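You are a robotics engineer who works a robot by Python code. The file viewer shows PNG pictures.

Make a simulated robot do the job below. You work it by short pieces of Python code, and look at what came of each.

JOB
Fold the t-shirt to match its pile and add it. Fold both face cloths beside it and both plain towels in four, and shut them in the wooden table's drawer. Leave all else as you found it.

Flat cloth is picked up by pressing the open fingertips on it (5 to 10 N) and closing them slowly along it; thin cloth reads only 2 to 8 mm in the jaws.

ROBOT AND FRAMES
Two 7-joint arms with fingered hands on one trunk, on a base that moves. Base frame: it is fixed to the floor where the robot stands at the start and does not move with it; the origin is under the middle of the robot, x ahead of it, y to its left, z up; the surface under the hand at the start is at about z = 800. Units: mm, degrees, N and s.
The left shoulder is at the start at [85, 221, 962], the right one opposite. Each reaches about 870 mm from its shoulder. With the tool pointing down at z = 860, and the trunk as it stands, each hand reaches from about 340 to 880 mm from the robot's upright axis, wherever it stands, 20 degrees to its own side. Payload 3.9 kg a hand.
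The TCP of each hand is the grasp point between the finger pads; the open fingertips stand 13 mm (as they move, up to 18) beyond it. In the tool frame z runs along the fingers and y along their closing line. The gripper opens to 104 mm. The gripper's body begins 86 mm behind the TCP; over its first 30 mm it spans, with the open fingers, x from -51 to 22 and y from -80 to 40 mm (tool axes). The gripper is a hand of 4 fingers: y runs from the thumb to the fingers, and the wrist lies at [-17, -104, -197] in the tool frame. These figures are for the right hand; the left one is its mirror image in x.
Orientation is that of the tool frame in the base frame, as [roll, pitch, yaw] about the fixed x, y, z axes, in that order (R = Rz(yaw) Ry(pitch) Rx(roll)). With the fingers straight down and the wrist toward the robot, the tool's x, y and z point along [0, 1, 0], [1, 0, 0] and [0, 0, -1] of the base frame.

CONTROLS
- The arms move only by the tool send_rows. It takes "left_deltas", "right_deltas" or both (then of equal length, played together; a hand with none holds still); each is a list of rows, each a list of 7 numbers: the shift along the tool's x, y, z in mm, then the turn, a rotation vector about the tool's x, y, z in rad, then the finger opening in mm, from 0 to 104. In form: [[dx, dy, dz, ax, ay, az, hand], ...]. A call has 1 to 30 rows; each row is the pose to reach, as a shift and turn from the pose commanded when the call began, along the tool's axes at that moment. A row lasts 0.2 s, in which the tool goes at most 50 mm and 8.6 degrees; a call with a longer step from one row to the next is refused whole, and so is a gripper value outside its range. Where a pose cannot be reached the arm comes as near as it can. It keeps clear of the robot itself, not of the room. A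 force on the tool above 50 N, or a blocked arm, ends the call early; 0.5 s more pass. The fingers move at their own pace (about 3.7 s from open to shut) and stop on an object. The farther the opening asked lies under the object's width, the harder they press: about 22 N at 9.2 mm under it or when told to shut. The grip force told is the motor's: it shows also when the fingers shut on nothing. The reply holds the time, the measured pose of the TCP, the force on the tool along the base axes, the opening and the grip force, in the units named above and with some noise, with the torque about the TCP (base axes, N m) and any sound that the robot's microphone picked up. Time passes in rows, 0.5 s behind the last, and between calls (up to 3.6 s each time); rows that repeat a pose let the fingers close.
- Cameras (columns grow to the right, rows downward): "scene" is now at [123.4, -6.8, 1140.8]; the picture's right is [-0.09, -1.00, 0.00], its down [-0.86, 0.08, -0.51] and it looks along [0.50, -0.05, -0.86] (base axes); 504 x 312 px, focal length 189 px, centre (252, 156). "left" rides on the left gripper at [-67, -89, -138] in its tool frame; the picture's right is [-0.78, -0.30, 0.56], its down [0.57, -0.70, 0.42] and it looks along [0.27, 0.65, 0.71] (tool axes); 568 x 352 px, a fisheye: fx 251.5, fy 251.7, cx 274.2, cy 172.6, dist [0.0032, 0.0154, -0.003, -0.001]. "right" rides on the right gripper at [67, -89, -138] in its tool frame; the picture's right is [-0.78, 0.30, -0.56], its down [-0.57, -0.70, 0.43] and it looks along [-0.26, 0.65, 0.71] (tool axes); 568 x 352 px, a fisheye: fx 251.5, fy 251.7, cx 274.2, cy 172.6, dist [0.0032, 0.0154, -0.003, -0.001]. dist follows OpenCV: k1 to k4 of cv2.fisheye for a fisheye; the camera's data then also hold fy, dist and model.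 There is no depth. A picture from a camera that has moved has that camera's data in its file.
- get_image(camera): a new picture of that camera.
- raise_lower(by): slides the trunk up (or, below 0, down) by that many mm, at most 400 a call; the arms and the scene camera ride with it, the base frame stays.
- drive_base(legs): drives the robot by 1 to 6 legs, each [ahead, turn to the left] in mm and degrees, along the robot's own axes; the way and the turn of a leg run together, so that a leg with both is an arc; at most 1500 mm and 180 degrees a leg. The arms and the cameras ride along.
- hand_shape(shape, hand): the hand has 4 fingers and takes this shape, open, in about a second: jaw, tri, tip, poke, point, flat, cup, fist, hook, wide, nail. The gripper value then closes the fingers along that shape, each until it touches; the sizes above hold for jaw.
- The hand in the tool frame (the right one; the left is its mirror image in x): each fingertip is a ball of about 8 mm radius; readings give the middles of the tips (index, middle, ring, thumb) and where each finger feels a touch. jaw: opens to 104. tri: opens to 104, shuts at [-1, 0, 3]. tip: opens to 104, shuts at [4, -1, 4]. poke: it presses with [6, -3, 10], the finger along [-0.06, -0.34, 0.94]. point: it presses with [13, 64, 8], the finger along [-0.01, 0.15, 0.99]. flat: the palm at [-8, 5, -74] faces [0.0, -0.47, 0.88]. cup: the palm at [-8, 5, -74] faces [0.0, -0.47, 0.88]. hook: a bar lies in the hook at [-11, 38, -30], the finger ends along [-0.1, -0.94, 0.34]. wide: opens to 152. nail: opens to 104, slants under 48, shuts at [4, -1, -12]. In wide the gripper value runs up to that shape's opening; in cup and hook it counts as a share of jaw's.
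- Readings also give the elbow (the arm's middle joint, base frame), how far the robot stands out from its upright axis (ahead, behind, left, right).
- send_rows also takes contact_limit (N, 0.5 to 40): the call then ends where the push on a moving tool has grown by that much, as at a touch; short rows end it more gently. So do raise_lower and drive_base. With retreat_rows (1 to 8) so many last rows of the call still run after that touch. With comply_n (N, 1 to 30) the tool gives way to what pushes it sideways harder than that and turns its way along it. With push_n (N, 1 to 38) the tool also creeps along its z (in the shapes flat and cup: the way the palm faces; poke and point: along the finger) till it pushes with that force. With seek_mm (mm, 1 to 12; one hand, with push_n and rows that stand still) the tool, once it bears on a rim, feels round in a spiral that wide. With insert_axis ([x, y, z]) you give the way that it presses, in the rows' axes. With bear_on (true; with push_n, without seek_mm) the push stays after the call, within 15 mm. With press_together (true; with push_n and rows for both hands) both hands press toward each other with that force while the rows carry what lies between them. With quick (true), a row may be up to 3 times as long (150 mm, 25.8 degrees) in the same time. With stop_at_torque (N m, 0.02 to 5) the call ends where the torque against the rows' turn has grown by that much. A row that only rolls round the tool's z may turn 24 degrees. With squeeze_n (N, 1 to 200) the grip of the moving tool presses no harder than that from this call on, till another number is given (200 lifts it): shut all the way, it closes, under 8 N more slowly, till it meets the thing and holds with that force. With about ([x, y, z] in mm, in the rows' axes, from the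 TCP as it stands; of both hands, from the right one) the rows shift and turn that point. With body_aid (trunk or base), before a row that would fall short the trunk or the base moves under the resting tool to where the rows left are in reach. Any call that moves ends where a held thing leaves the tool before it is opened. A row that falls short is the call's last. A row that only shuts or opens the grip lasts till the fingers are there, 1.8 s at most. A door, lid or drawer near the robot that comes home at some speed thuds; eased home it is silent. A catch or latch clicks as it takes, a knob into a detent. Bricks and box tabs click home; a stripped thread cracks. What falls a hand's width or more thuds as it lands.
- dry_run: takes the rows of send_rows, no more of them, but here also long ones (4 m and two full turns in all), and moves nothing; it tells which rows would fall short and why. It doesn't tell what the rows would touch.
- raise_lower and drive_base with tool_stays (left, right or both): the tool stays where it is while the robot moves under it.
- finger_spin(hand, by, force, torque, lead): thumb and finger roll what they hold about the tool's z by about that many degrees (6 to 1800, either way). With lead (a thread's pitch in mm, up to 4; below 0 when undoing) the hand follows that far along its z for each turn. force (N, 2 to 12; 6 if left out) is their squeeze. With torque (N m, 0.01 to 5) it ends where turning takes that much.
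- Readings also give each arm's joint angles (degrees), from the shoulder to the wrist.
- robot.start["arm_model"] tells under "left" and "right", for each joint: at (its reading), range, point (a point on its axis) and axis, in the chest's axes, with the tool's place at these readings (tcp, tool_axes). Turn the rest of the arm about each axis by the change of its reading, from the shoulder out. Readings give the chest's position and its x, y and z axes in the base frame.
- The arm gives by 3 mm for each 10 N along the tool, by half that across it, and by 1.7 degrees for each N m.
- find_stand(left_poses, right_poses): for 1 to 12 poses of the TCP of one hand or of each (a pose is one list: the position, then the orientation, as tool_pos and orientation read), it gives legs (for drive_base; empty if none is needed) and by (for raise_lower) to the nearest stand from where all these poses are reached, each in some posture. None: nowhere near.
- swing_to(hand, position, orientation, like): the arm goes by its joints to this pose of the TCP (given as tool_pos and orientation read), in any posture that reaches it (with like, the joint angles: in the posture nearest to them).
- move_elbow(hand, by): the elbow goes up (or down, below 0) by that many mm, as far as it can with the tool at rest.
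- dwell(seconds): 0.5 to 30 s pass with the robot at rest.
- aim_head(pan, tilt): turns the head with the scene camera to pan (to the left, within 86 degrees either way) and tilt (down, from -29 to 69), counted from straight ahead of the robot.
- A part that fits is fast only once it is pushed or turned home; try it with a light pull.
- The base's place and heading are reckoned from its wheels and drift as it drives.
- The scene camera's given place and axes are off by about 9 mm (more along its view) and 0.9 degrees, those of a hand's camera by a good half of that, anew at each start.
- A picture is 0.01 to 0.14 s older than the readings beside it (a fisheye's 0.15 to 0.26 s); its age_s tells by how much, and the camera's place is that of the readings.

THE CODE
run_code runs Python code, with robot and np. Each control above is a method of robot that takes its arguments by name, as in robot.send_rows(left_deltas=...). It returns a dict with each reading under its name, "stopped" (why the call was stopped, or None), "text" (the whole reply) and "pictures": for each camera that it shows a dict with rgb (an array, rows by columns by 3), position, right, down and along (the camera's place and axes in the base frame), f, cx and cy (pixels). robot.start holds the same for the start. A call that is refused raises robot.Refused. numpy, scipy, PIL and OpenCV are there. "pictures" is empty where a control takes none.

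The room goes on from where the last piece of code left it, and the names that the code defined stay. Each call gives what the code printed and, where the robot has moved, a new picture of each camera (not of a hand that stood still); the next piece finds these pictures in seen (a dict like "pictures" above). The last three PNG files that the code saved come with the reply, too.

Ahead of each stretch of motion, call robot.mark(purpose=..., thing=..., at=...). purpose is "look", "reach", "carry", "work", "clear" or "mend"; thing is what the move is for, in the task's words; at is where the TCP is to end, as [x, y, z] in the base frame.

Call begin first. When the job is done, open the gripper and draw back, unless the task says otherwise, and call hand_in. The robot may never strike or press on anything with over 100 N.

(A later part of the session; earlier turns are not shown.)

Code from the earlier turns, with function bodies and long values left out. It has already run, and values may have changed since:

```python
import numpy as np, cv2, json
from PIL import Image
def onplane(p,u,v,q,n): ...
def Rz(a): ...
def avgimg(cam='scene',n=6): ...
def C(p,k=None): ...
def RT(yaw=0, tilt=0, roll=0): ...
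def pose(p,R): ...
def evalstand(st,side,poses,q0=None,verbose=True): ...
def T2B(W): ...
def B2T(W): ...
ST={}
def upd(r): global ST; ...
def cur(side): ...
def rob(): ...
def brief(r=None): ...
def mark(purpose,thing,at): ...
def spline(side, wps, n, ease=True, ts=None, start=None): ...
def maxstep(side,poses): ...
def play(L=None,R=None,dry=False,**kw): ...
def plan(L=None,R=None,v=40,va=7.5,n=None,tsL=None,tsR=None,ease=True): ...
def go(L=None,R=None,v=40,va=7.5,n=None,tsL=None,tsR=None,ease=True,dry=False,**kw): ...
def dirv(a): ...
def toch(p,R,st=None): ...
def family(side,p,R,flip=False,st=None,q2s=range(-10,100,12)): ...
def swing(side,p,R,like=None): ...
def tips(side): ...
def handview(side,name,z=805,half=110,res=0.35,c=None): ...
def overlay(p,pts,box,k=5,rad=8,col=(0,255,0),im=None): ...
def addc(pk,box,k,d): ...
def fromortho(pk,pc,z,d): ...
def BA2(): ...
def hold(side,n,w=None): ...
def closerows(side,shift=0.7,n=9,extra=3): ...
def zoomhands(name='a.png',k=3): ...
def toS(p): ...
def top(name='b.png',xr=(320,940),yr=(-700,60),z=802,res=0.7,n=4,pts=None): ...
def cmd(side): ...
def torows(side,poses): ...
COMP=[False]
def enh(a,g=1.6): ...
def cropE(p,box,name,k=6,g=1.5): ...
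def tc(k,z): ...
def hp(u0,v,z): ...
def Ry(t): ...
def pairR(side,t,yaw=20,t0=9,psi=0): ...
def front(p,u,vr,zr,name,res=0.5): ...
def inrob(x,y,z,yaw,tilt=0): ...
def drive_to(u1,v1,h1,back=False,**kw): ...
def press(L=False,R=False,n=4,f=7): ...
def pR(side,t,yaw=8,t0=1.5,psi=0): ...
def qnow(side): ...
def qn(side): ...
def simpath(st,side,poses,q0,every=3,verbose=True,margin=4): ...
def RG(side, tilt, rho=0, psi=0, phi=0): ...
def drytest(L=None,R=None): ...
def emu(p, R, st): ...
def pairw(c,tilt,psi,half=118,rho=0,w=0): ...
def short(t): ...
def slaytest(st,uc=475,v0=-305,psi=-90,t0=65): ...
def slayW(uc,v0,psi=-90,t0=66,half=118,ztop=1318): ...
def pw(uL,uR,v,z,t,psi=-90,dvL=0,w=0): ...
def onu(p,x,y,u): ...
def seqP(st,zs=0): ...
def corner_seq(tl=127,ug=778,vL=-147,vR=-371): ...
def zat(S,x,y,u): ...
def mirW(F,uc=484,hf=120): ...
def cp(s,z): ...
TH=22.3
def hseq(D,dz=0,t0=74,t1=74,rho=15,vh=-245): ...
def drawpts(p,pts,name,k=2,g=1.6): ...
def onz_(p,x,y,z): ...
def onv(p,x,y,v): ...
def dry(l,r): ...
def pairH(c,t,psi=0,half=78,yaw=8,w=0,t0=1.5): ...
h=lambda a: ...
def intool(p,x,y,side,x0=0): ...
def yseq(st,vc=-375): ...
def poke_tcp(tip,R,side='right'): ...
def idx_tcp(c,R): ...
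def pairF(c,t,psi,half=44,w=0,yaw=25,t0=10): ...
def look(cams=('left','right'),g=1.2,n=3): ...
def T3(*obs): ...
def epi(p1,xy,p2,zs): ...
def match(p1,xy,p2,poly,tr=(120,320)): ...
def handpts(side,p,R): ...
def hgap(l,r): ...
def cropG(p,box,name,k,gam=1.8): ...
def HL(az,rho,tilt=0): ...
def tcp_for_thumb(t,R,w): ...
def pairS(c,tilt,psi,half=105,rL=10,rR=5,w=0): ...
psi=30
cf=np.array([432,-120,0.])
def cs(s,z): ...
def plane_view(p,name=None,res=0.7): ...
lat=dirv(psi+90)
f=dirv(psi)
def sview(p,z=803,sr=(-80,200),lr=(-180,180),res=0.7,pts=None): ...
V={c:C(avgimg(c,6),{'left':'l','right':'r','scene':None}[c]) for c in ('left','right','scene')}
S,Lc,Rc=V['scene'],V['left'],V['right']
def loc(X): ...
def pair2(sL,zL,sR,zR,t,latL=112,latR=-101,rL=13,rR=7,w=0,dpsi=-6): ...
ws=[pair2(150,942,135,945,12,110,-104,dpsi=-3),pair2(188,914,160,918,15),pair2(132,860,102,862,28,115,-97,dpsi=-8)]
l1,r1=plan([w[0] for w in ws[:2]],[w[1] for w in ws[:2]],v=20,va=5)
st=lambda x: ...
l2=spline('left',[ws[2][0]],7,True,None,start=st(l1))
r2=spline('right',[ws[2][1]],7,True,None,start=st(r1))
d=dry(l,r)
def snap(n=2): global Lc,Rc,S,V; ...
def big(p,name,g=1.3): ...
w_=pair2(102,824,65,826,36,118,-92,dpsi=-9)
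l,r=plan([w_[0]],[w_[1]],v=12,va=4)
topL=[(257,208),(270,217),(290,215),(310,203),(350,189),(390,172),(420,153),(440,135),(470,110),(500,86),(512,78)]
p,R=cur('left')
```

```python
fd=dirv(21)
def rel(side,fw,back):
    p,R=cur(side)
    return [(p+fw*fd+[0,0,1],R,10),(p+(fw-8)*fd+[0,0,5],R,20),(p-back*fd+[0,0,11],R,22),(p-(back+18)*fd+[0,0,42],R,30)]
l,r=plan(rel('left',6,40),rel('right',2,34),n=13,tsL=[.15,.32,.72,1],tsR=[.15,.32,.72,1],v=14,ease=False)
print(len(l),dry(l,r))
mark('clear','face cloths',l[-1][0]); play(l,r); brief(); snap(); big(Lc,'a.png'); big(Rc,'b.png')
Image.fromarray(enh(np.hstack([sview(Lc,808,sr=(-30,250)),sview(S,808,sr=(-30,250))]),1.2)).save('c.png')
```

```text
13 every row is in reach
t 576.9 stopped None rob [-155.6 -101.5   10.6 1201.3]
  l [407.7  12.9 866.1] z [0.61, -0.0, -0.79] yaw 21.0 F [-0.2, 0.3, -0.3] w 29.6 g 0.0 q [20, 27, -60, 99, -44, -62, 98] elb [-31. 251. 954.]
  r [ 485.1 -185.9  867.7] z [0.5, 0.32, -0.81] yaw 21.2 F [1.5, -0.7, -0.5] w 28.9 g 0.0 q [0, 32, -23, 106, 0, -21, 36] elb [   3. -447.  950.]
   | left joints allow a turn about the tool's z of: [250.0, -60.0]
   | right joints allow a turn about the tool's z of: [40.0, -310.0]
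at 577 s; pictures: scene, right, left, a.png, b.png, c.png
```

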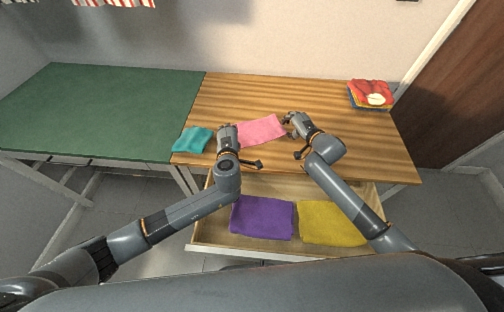

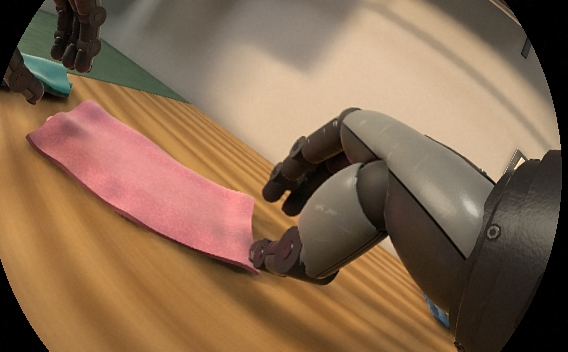

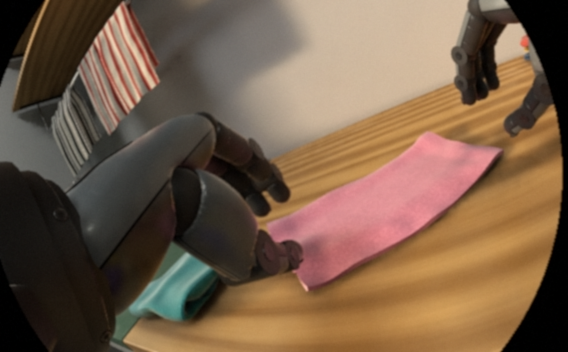

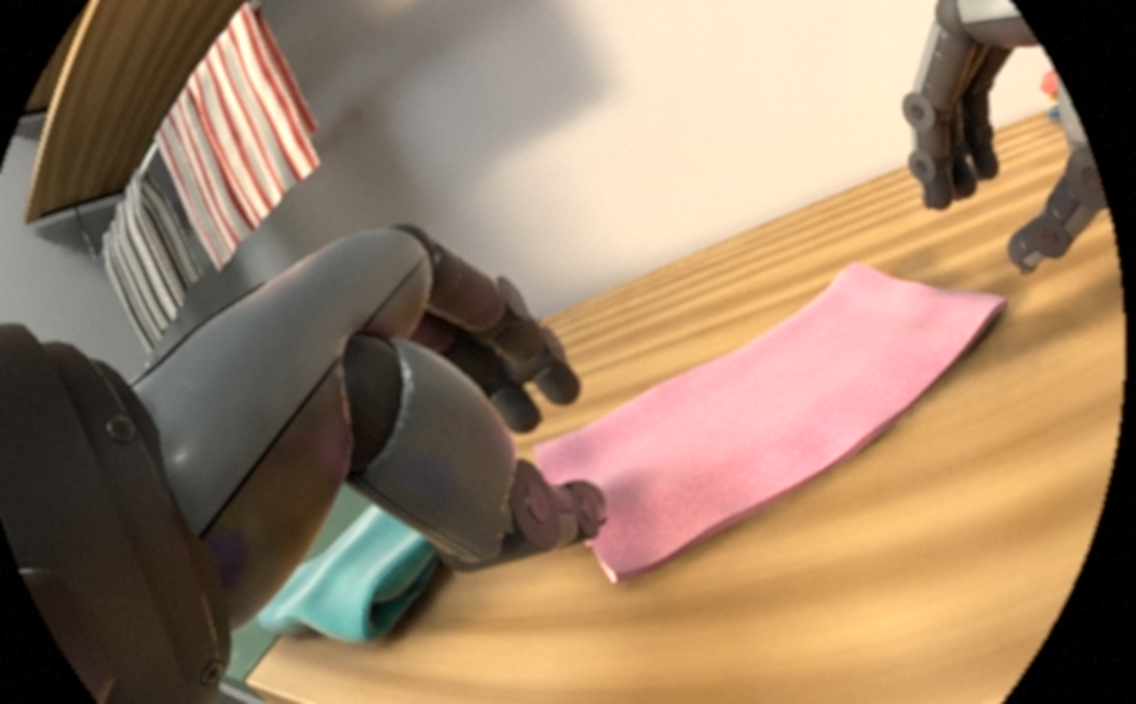

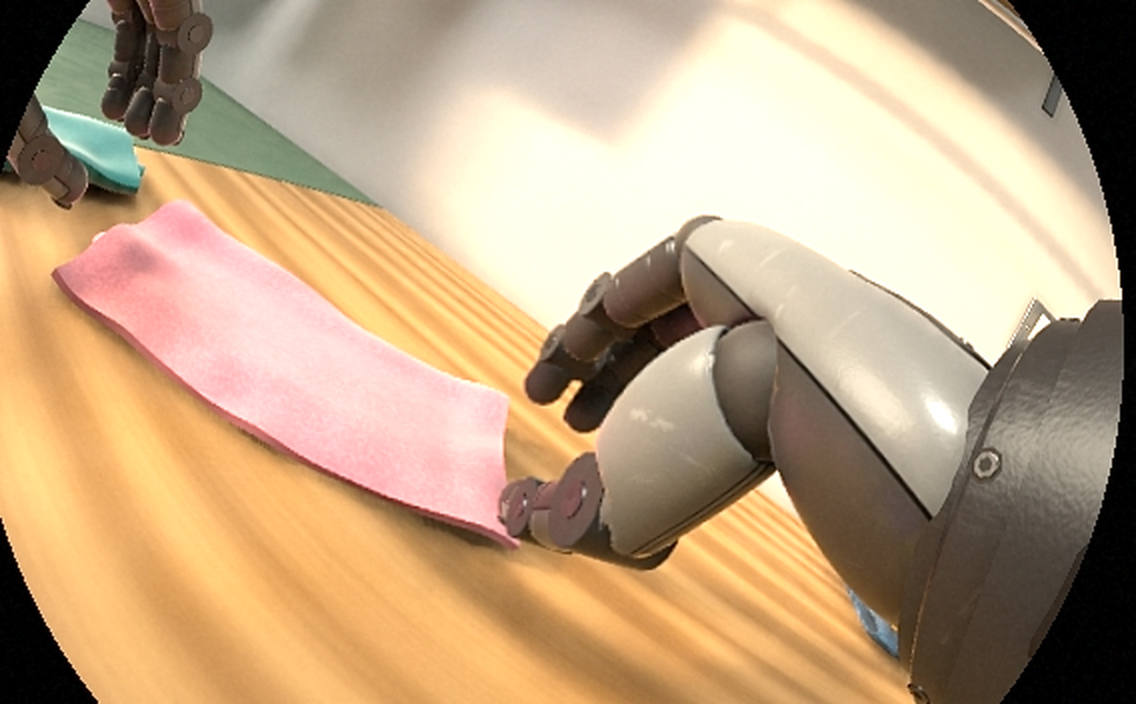

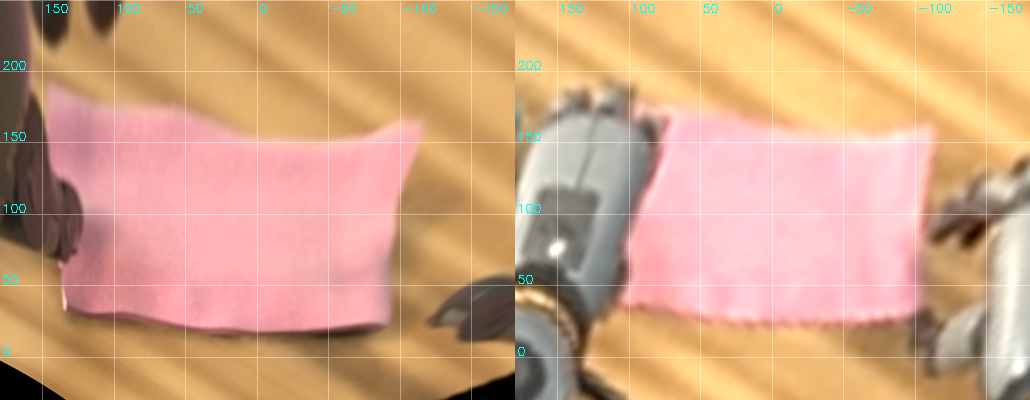

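```python
snap(6)
cropE(Rc,(130,170,290,300),'a.png',7,1.4); cropE(Lc,(380,110,520,240),'b.png',7,1.3); cropE(Rc,(15,85,135,215),'c.png',7,1.3)
print(loc(onz_(Rc,259,274,806)),loc(onz_(Rc,254,197,822)),loc(onz_(Lc,502,151,806)))
```

```text
[35, -112, 806] [159, -109, 822] [23, -91, 806]
at 577 s; pictures: a.png, b.png, c.png
```

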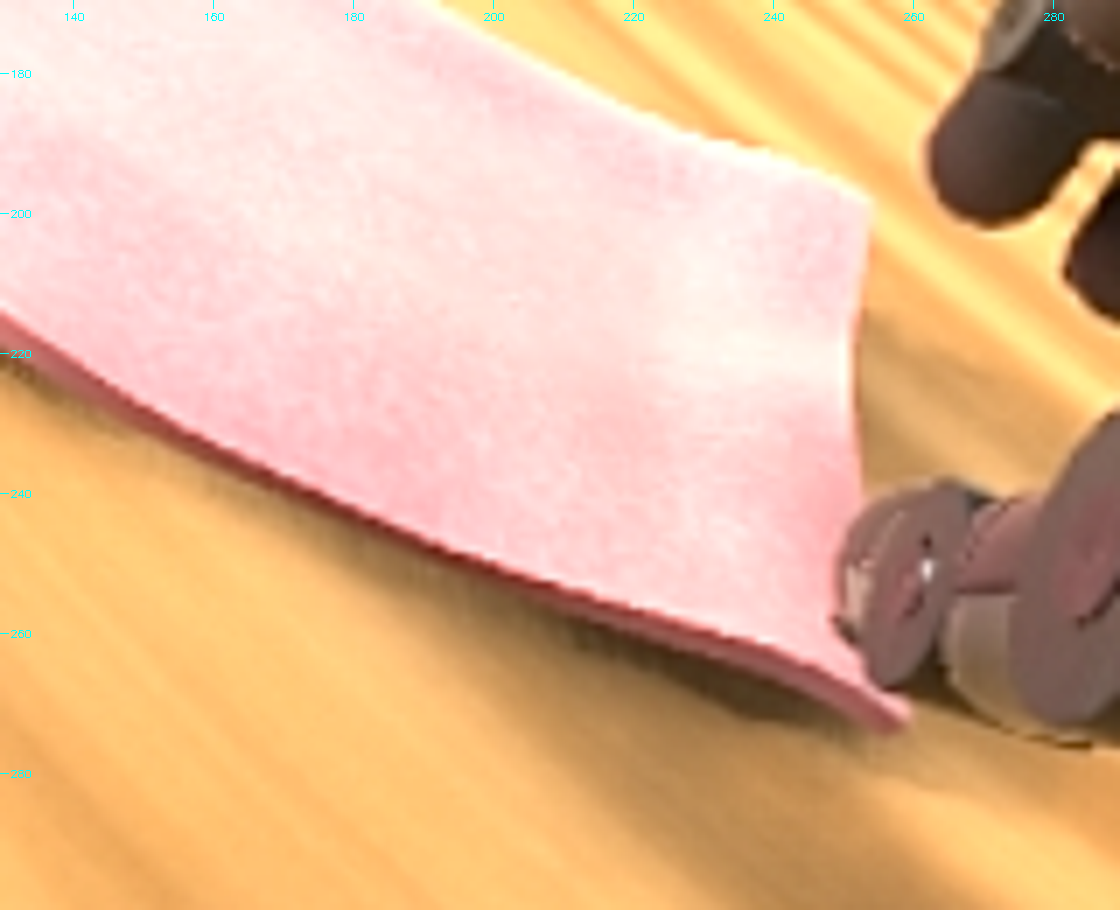

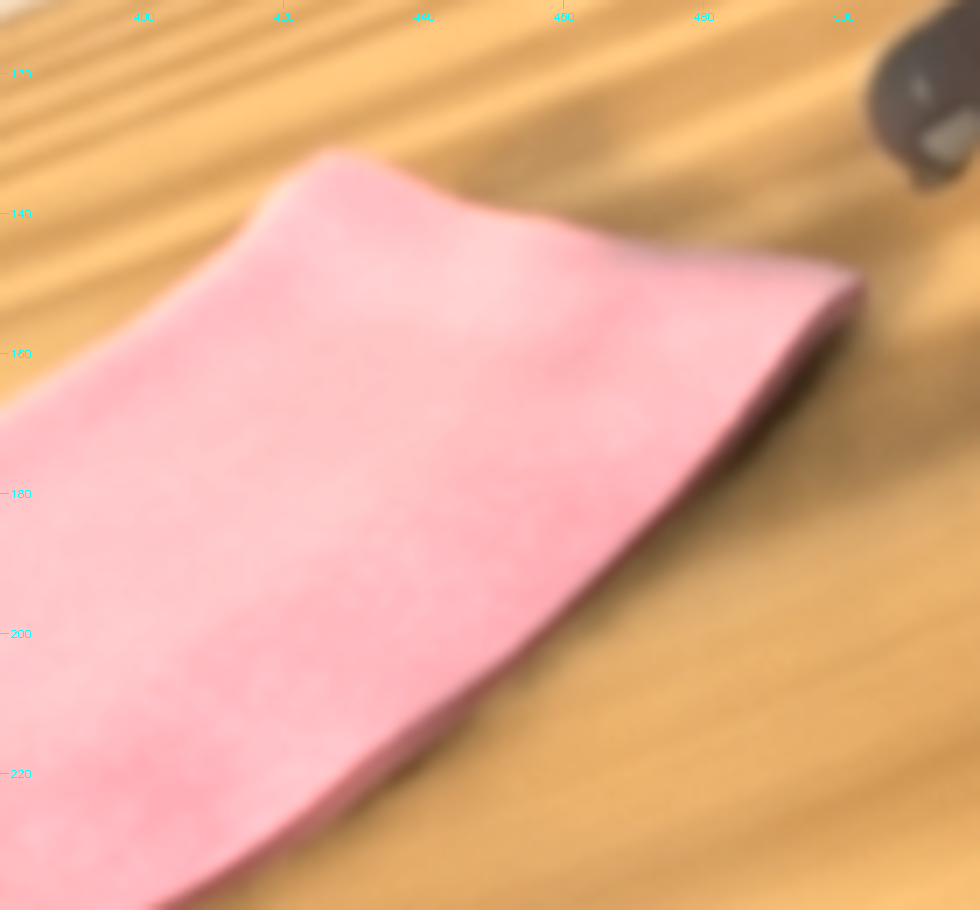

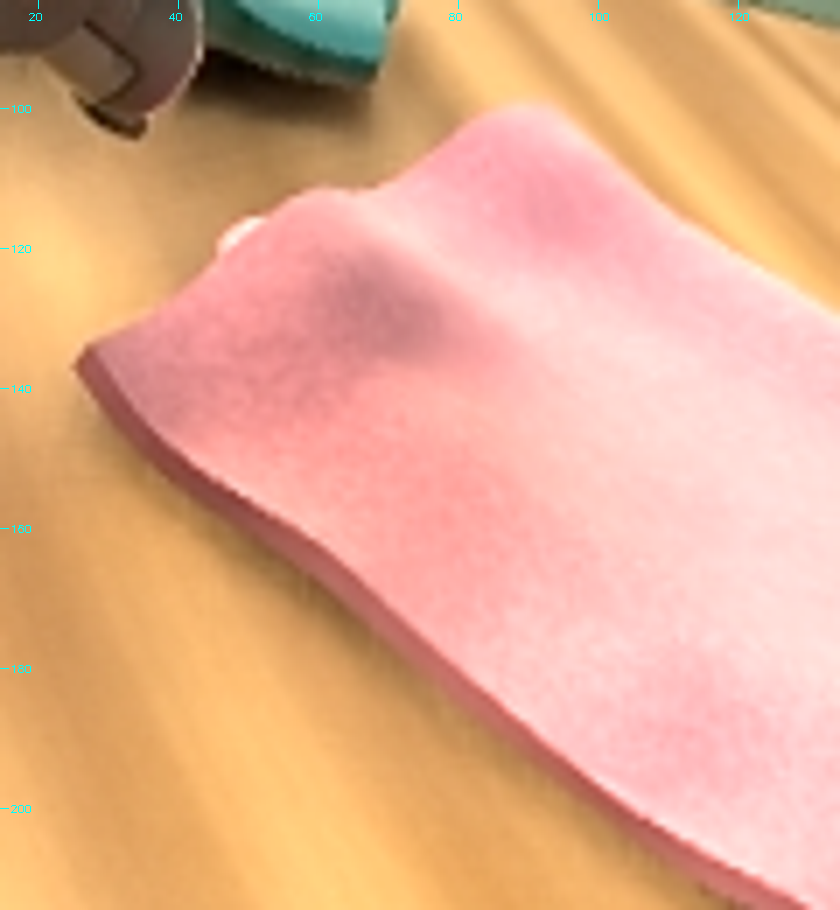

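```python
def W(s,l_,z): return cf+s*f+l_*lat+np.array([0,0,z])
Rp=RT(24,4)
mark('mend','face cloths',W(34,110,818))
go(L=[(W(36,111,850),RG('left',14,4,23),36),(W(34,110,819),Rp,36)],v=14,va=6)
press(True,False,4,7); brief()
play(closerows('left',0.4,9),None,push_n=7); brief()
COMP[0]=True
mark('mend','face cloths',W(135,120,878))
go(L=[(W(62,112,848),RT(24,8),0),(W(135,120,878),RT(23,16),0)],v=16)
COMP[0]=False
brief(); snap(); big(Lc,'a.png'); big(Rc,'b.png')
Image.fromarray(enh(np.hstack([sview(Lc,803,sr=(-30,250)),sview(Rc,803,sr=(-30,250))]),1.2)).save('c.png')
```

```text
t 580.0 stopped None rob [-155.6 -101.5   10.6 1201.1]
  l [406.9  -8.4 811.7] z [0.07, 0.03, -1.0] yaw 23.9 F [0.2, 0.0, 5.7] w 36.3 g 0.0 q [28, 12, -53, 89, -10, -83, 74] elb [ 26. 178. 956.]
  r [ 484.2 -185.9  868.3] z [0.5, 0.32, -0.8] yaw 21.3 F [1.7, -0.7, -0.5] w 28.9 g 0.0 q [0, 32, -23, 106, 0, -21, 36] elb [   4. -448.  950.]
   | left_mean force: [-0.24, 0.16, 1.35]
   | left_touch: [-, -, -, [-4.6, -30.1, 13.3]]
   | right_mean force: [1.54, -0.53, -0.56]
   | left joints allow a turn about the tool's z of: [170.0, -50.0]
STOPPED stopped in row 5 (left hand): the held thing left the tool; the commanded pose is now the measured one
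t 581.9 stopped stopped in row 5 (left hand): the held thing left the tool; the commanded pose is now the measured one rob [-155.6 -101.5   10.6 1200.6]
  l [410.2  -7.3 810. ] z [0.08, 0.03, -1.0] yaw 23.9 F [-0.1, 0.3, 2.2] w 16.3 g 11.2 q [29, 12, -53, 88, -10, -82, 75] elb [ 26. 177. 956.]
  r [ 484.7 -185.8  867.8] z [0.5, 0.32, -0.81] yaw 21.2 F [1.2, -0.6, -0.6] w 28.9 g 0.0 q [0, 32, -23, 106, 0, -21, 36] elb [   4. -448.  950.]
   | left joints allow a turn about the tool's z of: [170.0, -50.0]
   | stopped in row 5 (left hand): the held thing left the tool; the commanded pose is now the measured one
t 584.9 stopped None rob [-155.6 -101.5   10.6 1200.8]
  l [489.1  50.7 876.1] z [0.25, 0.1, -0.96] yaw 23.1 F [-0.2, 0.2, -0.2] w 1.5 g 22.5 q [36, 16, -49, 85, -12, -75, 72] elb [ 59. 202. 985.]
  r [ 485.2 -185.8  867.5] z [0.5, 0.32, -0.81] yaw 21.2 F [1.6, -0.6, -0.5] w 28.9 g 0.0 q [0, 32, -23, 106, 0, -21, 36] elb [   4. -448.  950.]
   | left joints allow a turn about the tool's z of: [150.0, -80.0]
at 585 s; pictures: scene, left, a.png, b.png, c.png
```

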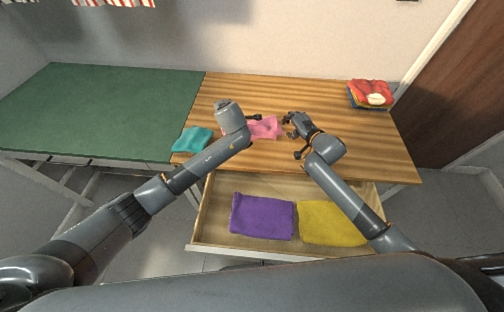

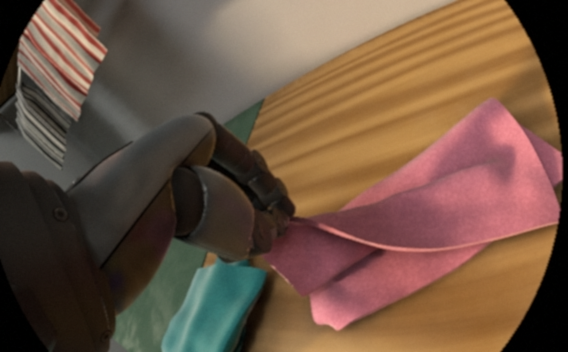

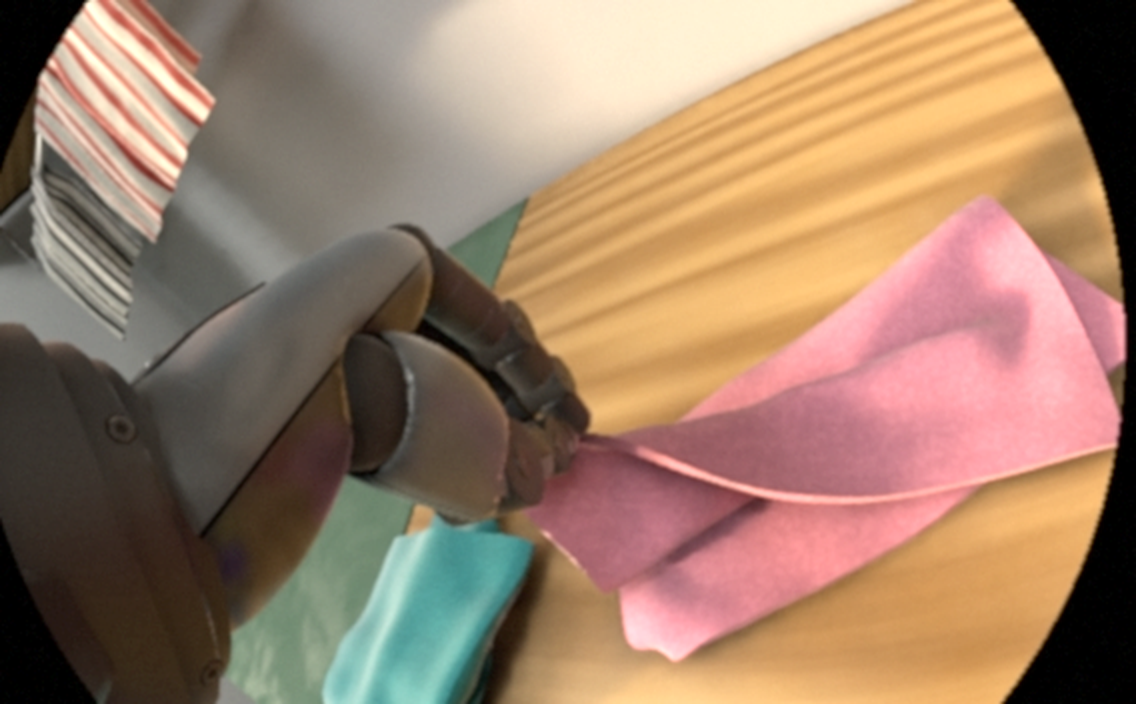

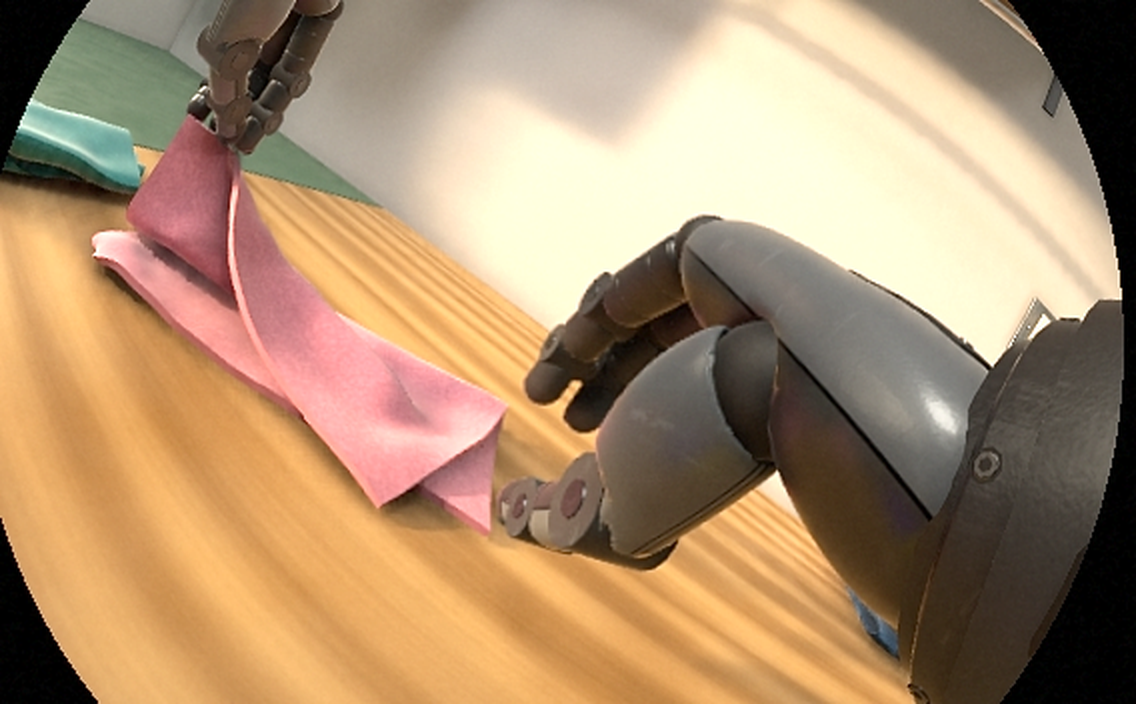

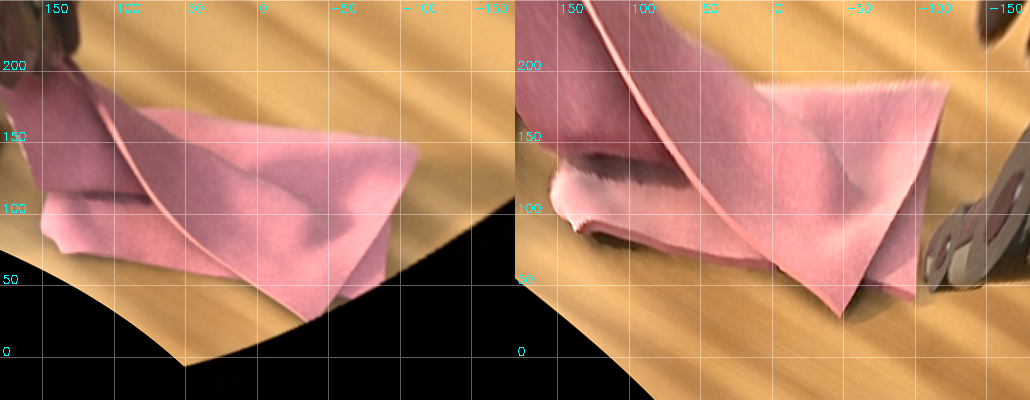

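```python
print(loc(onz_(Rc,190,253,806)),loc(onz_(Rc,244,267,803)),loc(onz_(Rc,207,244,805)),loc(onz_(Rc,152,210,803)))
p,R=cur('right'); tl=np.array(ST['right_fingertips'])[3]; print(tl)
Rt=RG('right',34,7,21)
def tcp_thumb(Wp,R,tl): return np.array(Wp,float)-R@tl
g=tcp_thumb(W(37,-44,820),Rt,tl)
mark('mend','face cloths',g)
go(R=[(g+[0,0,22]-6*f,Rt,29),(g,Rt,29)],v=14)
r=upd(robot.send_rows(right_deltas=torows('right',[(g-[0,0,k],Rt,29) for k in (3,6,9,12,15)]),contact_limit=2.0)); brief()
print([loc(t) for t in tips('right')])
snap(); cropE(Rc,(120,140,330,330),'a.png',5,1.3); cropE(Lc,(380,60,568,280),'b.png',5,1.3)
```

```text
[26, -48, 806] [41, -99, 803] [48, -61, 805] [61, -6, 803]
[ -0.6 -24.    3.1]
t 588.4 stopped stopped in row 5 (right hand): the force on the tool changed by as much as was asked; the commanded pose now lies on the row's line, as far along as the tool got rob [-155.6 -101.5   10.6 1200.8]
  l [488.8  50.6 876.4] z [0.25, 0.1, -0.96] yaw 23.1 F [0.0, 0.2, -0.2] w 1.5 g 23.0 q [36, 16, -49, 85, -12, -75, 72] elb [ 59. 202. 985.]
  r [ 503.  -132.5  829.9] z [0.48, 0.31, -0.82] yaw 21.0 F [1.6, -0.8, 1.1] w 27.8 g 0.0 q [5, 21, -25, 94, -6, -21, 35] elb [  23. -392.  931.]
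   | right joints allow a turn about the tool's z of: [30.0, -220.0]
   | stopped in row 5 (right hand): the force on the tool changed by as much as was asked; the commanded pose now lies on the row's line, as far along as the tool got
[[77, -40, 839], [74, -59, 838], [71, -80, 840], [39, -43, 814]]
at 588 s; pictures: scene, right, a.png, b.png
```

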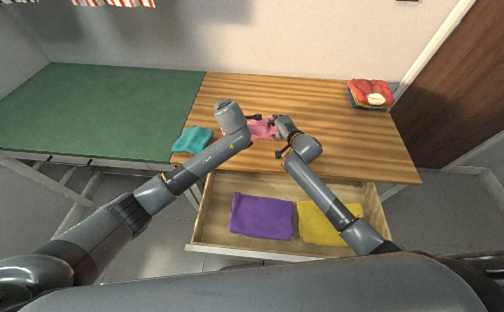

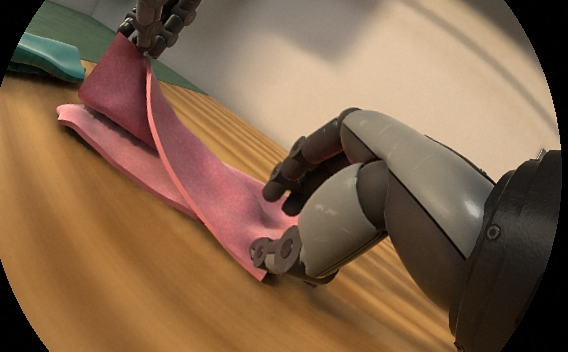

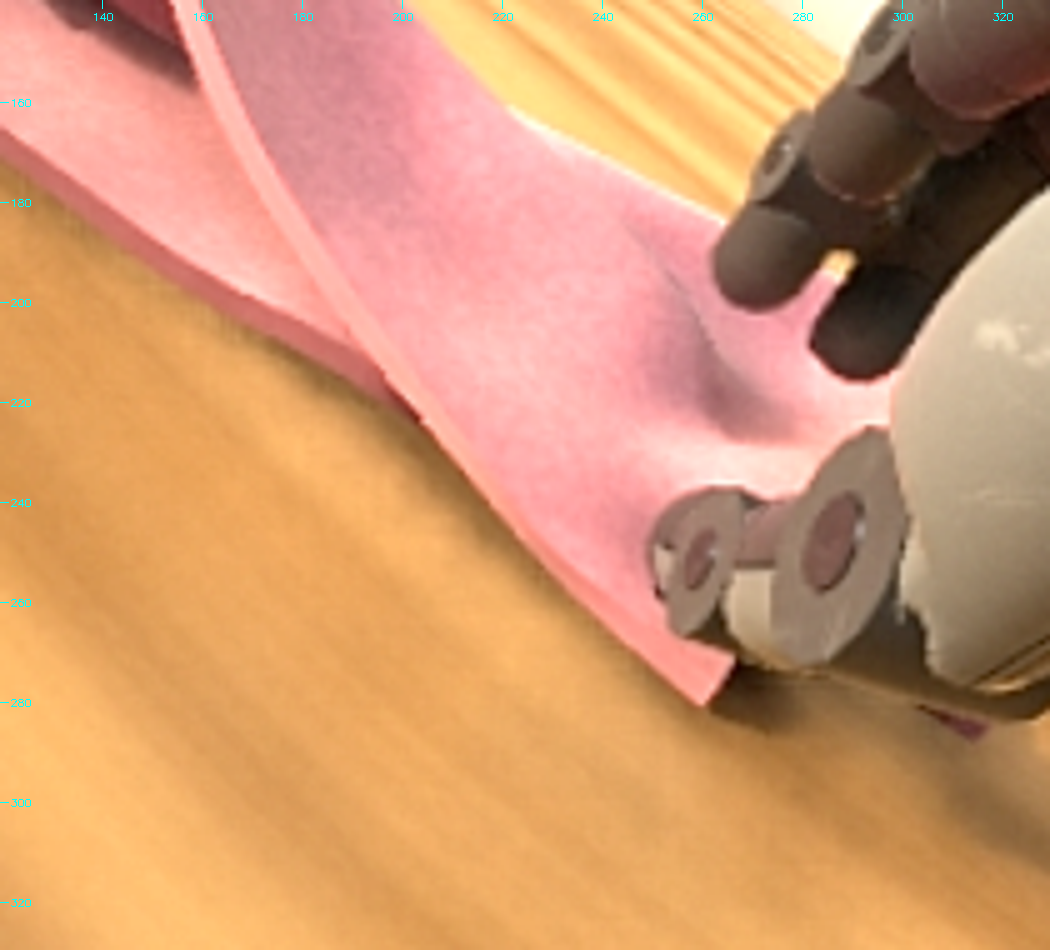

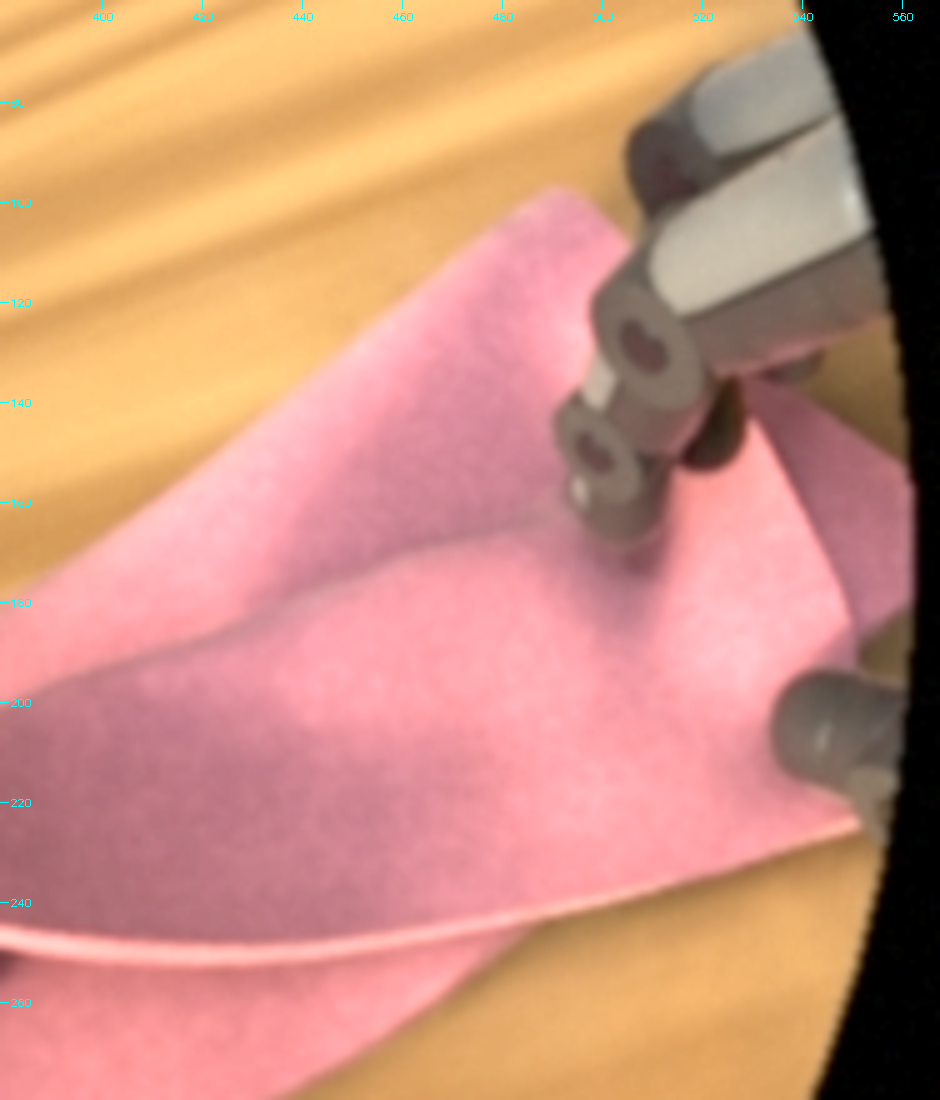

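```python
p,R=cur('right')
l,r=plan([(W(88,121,819),RT(22,24),0)],[(p-8*f-46*lat-[0,0,0.8],R,29)],v=9,va=4)
print(len(l),dry(l,r))
mark('mend','face cloths',l[-1][0]); play(l,r); brief(); snap(); big(Lc,'a.png'); big(Rc,'b.png')
Image.fromarray(enh(np.hstack([sview(Lc,806,sr=(-30,250)),sview(Rc,806,sr=(-30,250))]),1.2)).save('c.png')
```

```text
11 every row is in reach
t 591.0 stopped None rob [-155.6 -101.5   10.6 1200.8]
  l [448.2  29.4 819.5] z [0.38, 0.15, -0.91] yaw 22.0 F [0.2, 0.0, 0.7] w 0.0 g 22.7 q [28, 17, -57, 85, -29, -70, 85] elb [ 18. 204. 958.]
  r [ 518.7 -176.   830.1] z [0.48, 0.32, -0.82] yaw 21.0 F [0.2, 0.8, 2.1] w 29.6 g 0.1 q [6, 29, -25, 94, 2, -18, 35] elb [  34. -426.  946.]
   | left joints allow a turn about the tool's z of: [100.0, -60.0]
   | right joints allow a turn about the tool's z of: [30.0, -320.0]
at 591 s; pictures: scene, right, left, a.png, b.png, c.png
```

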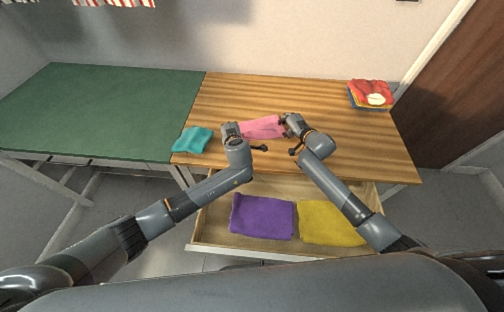

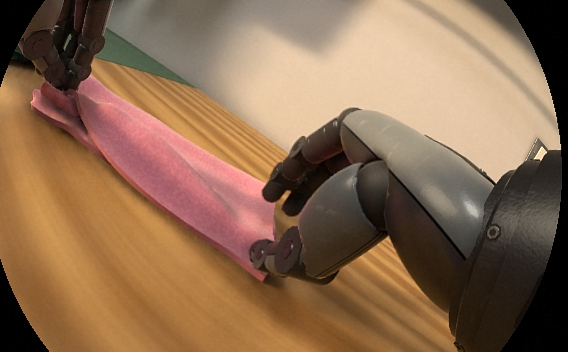

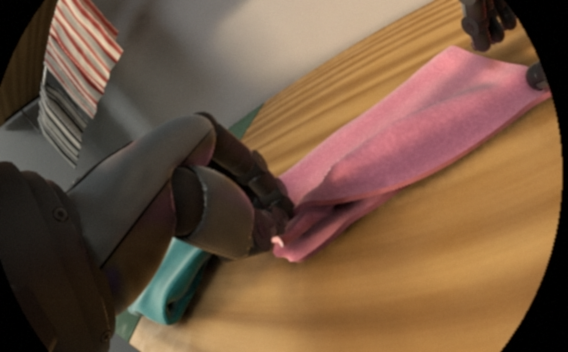

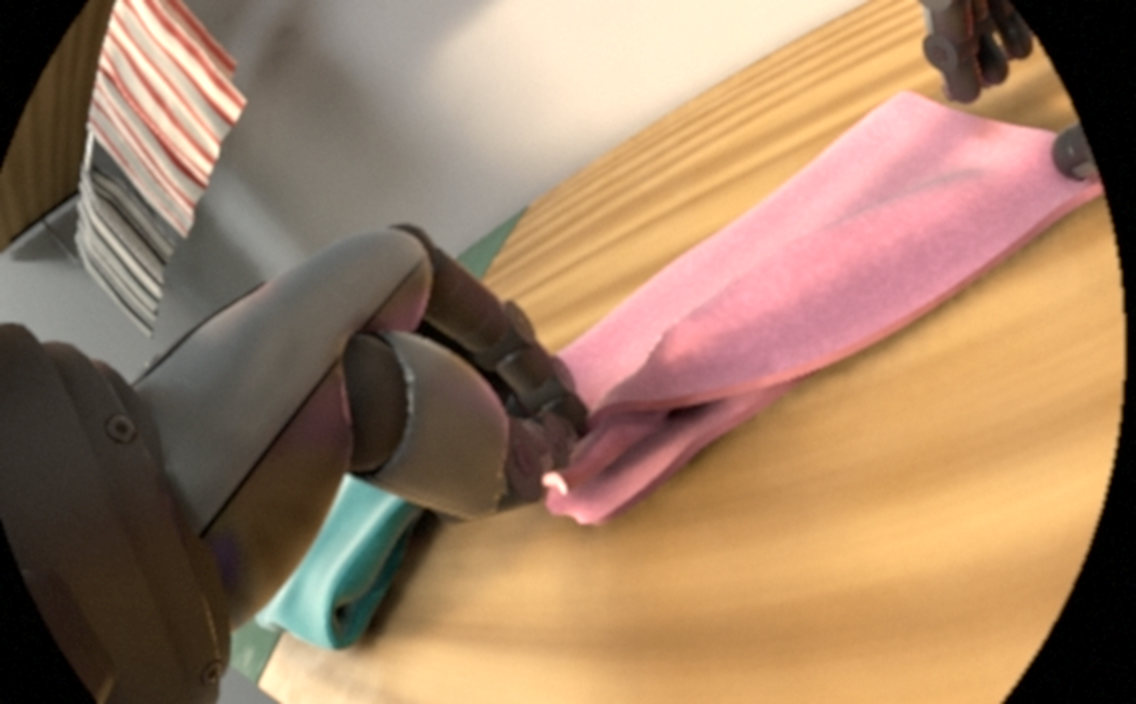

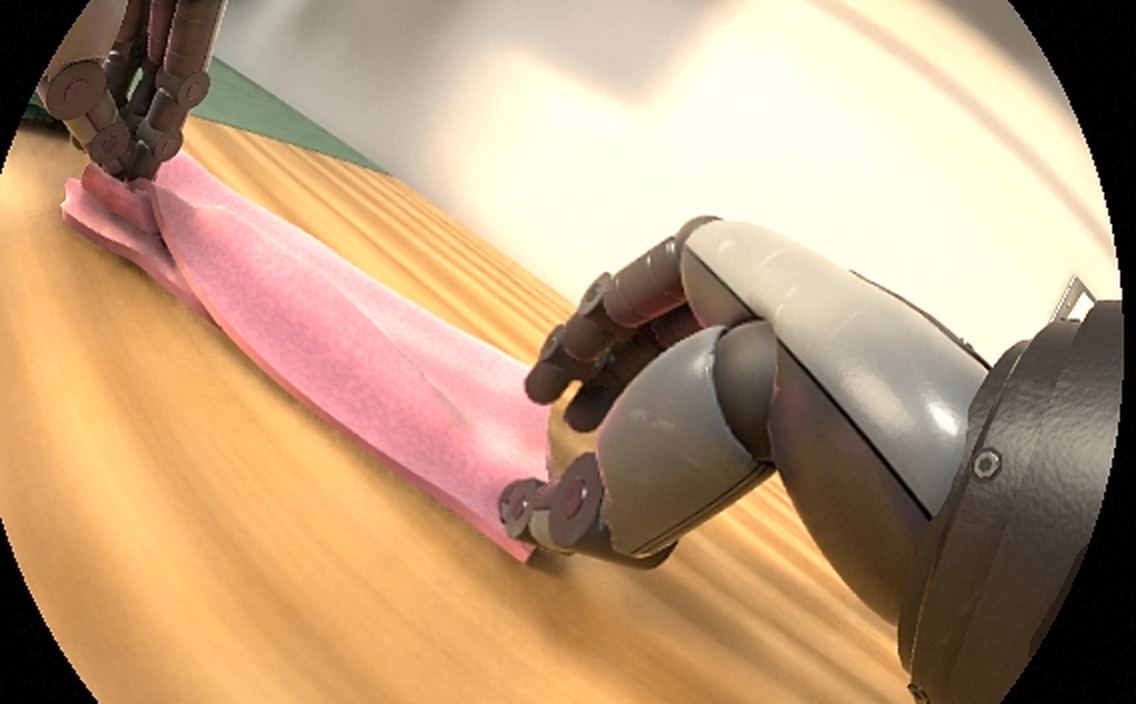

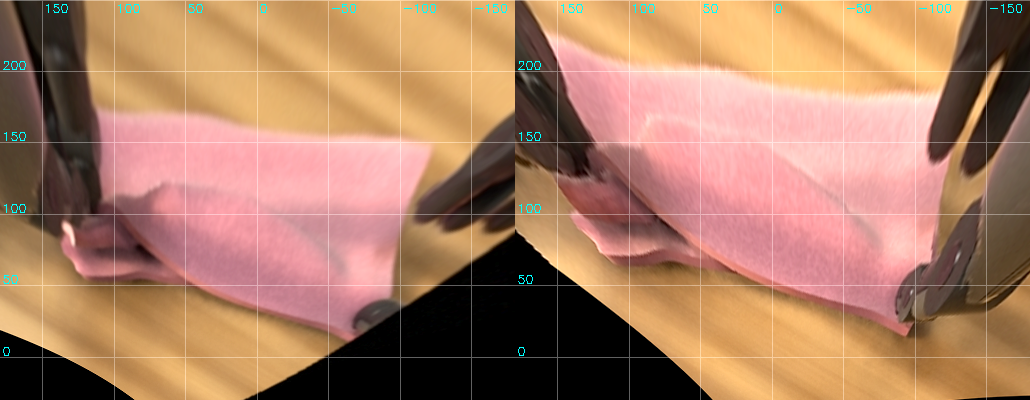

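```python
p,R=cur('right'); pl_,Rl_=cur('left')
S0=S
l,r=plan([(W(42,118,826),Rl_,0)],[(p-27*f+2*lat-[0,0,0.8],R,29)],v=9,va=4)
mark('mend','face cloths',r[-1][0]); play(l,r); brief(); snap(3); big(Lc,'a.png'); big(Rc,'b.png')
Image.fromarray(enh(np.hstack([sview(S0,815,sr=(-50,230)),sview(S,815,sr=(-50,230))]),1.0)).save('c.png')
```

```text
t 592.9 stopped None rob [-155.6 -101.5   10.6 1201.2]
  l [408.6   2.4 825.8] z [0.38, 0.15, -0.91] yaw 22.0 F [-0.5, 0.3, -0.1] w 0.0 g 22.0 q [24, 16, -60, 91, -32, -76, 85] elb [  0. 200. 948.]
  r [ 495.2 -188.6  829.6] z [0.48, 0.31, -0.82] yaw 21.1 F [2.3, 0.0, 3.2] w 29.6 g 0.1 q [2, 30, -24, 98, 0, -18, 35] elb [  10. -437.  946.]
   | left joints allow a turn about the tool's z of: [110.0, -50.0]
   | right joints allow a turn about the tool's z of: [30.0, -310.0]
at 593 s; pictures: scene, right, left, a.png, b.png, c.png
```

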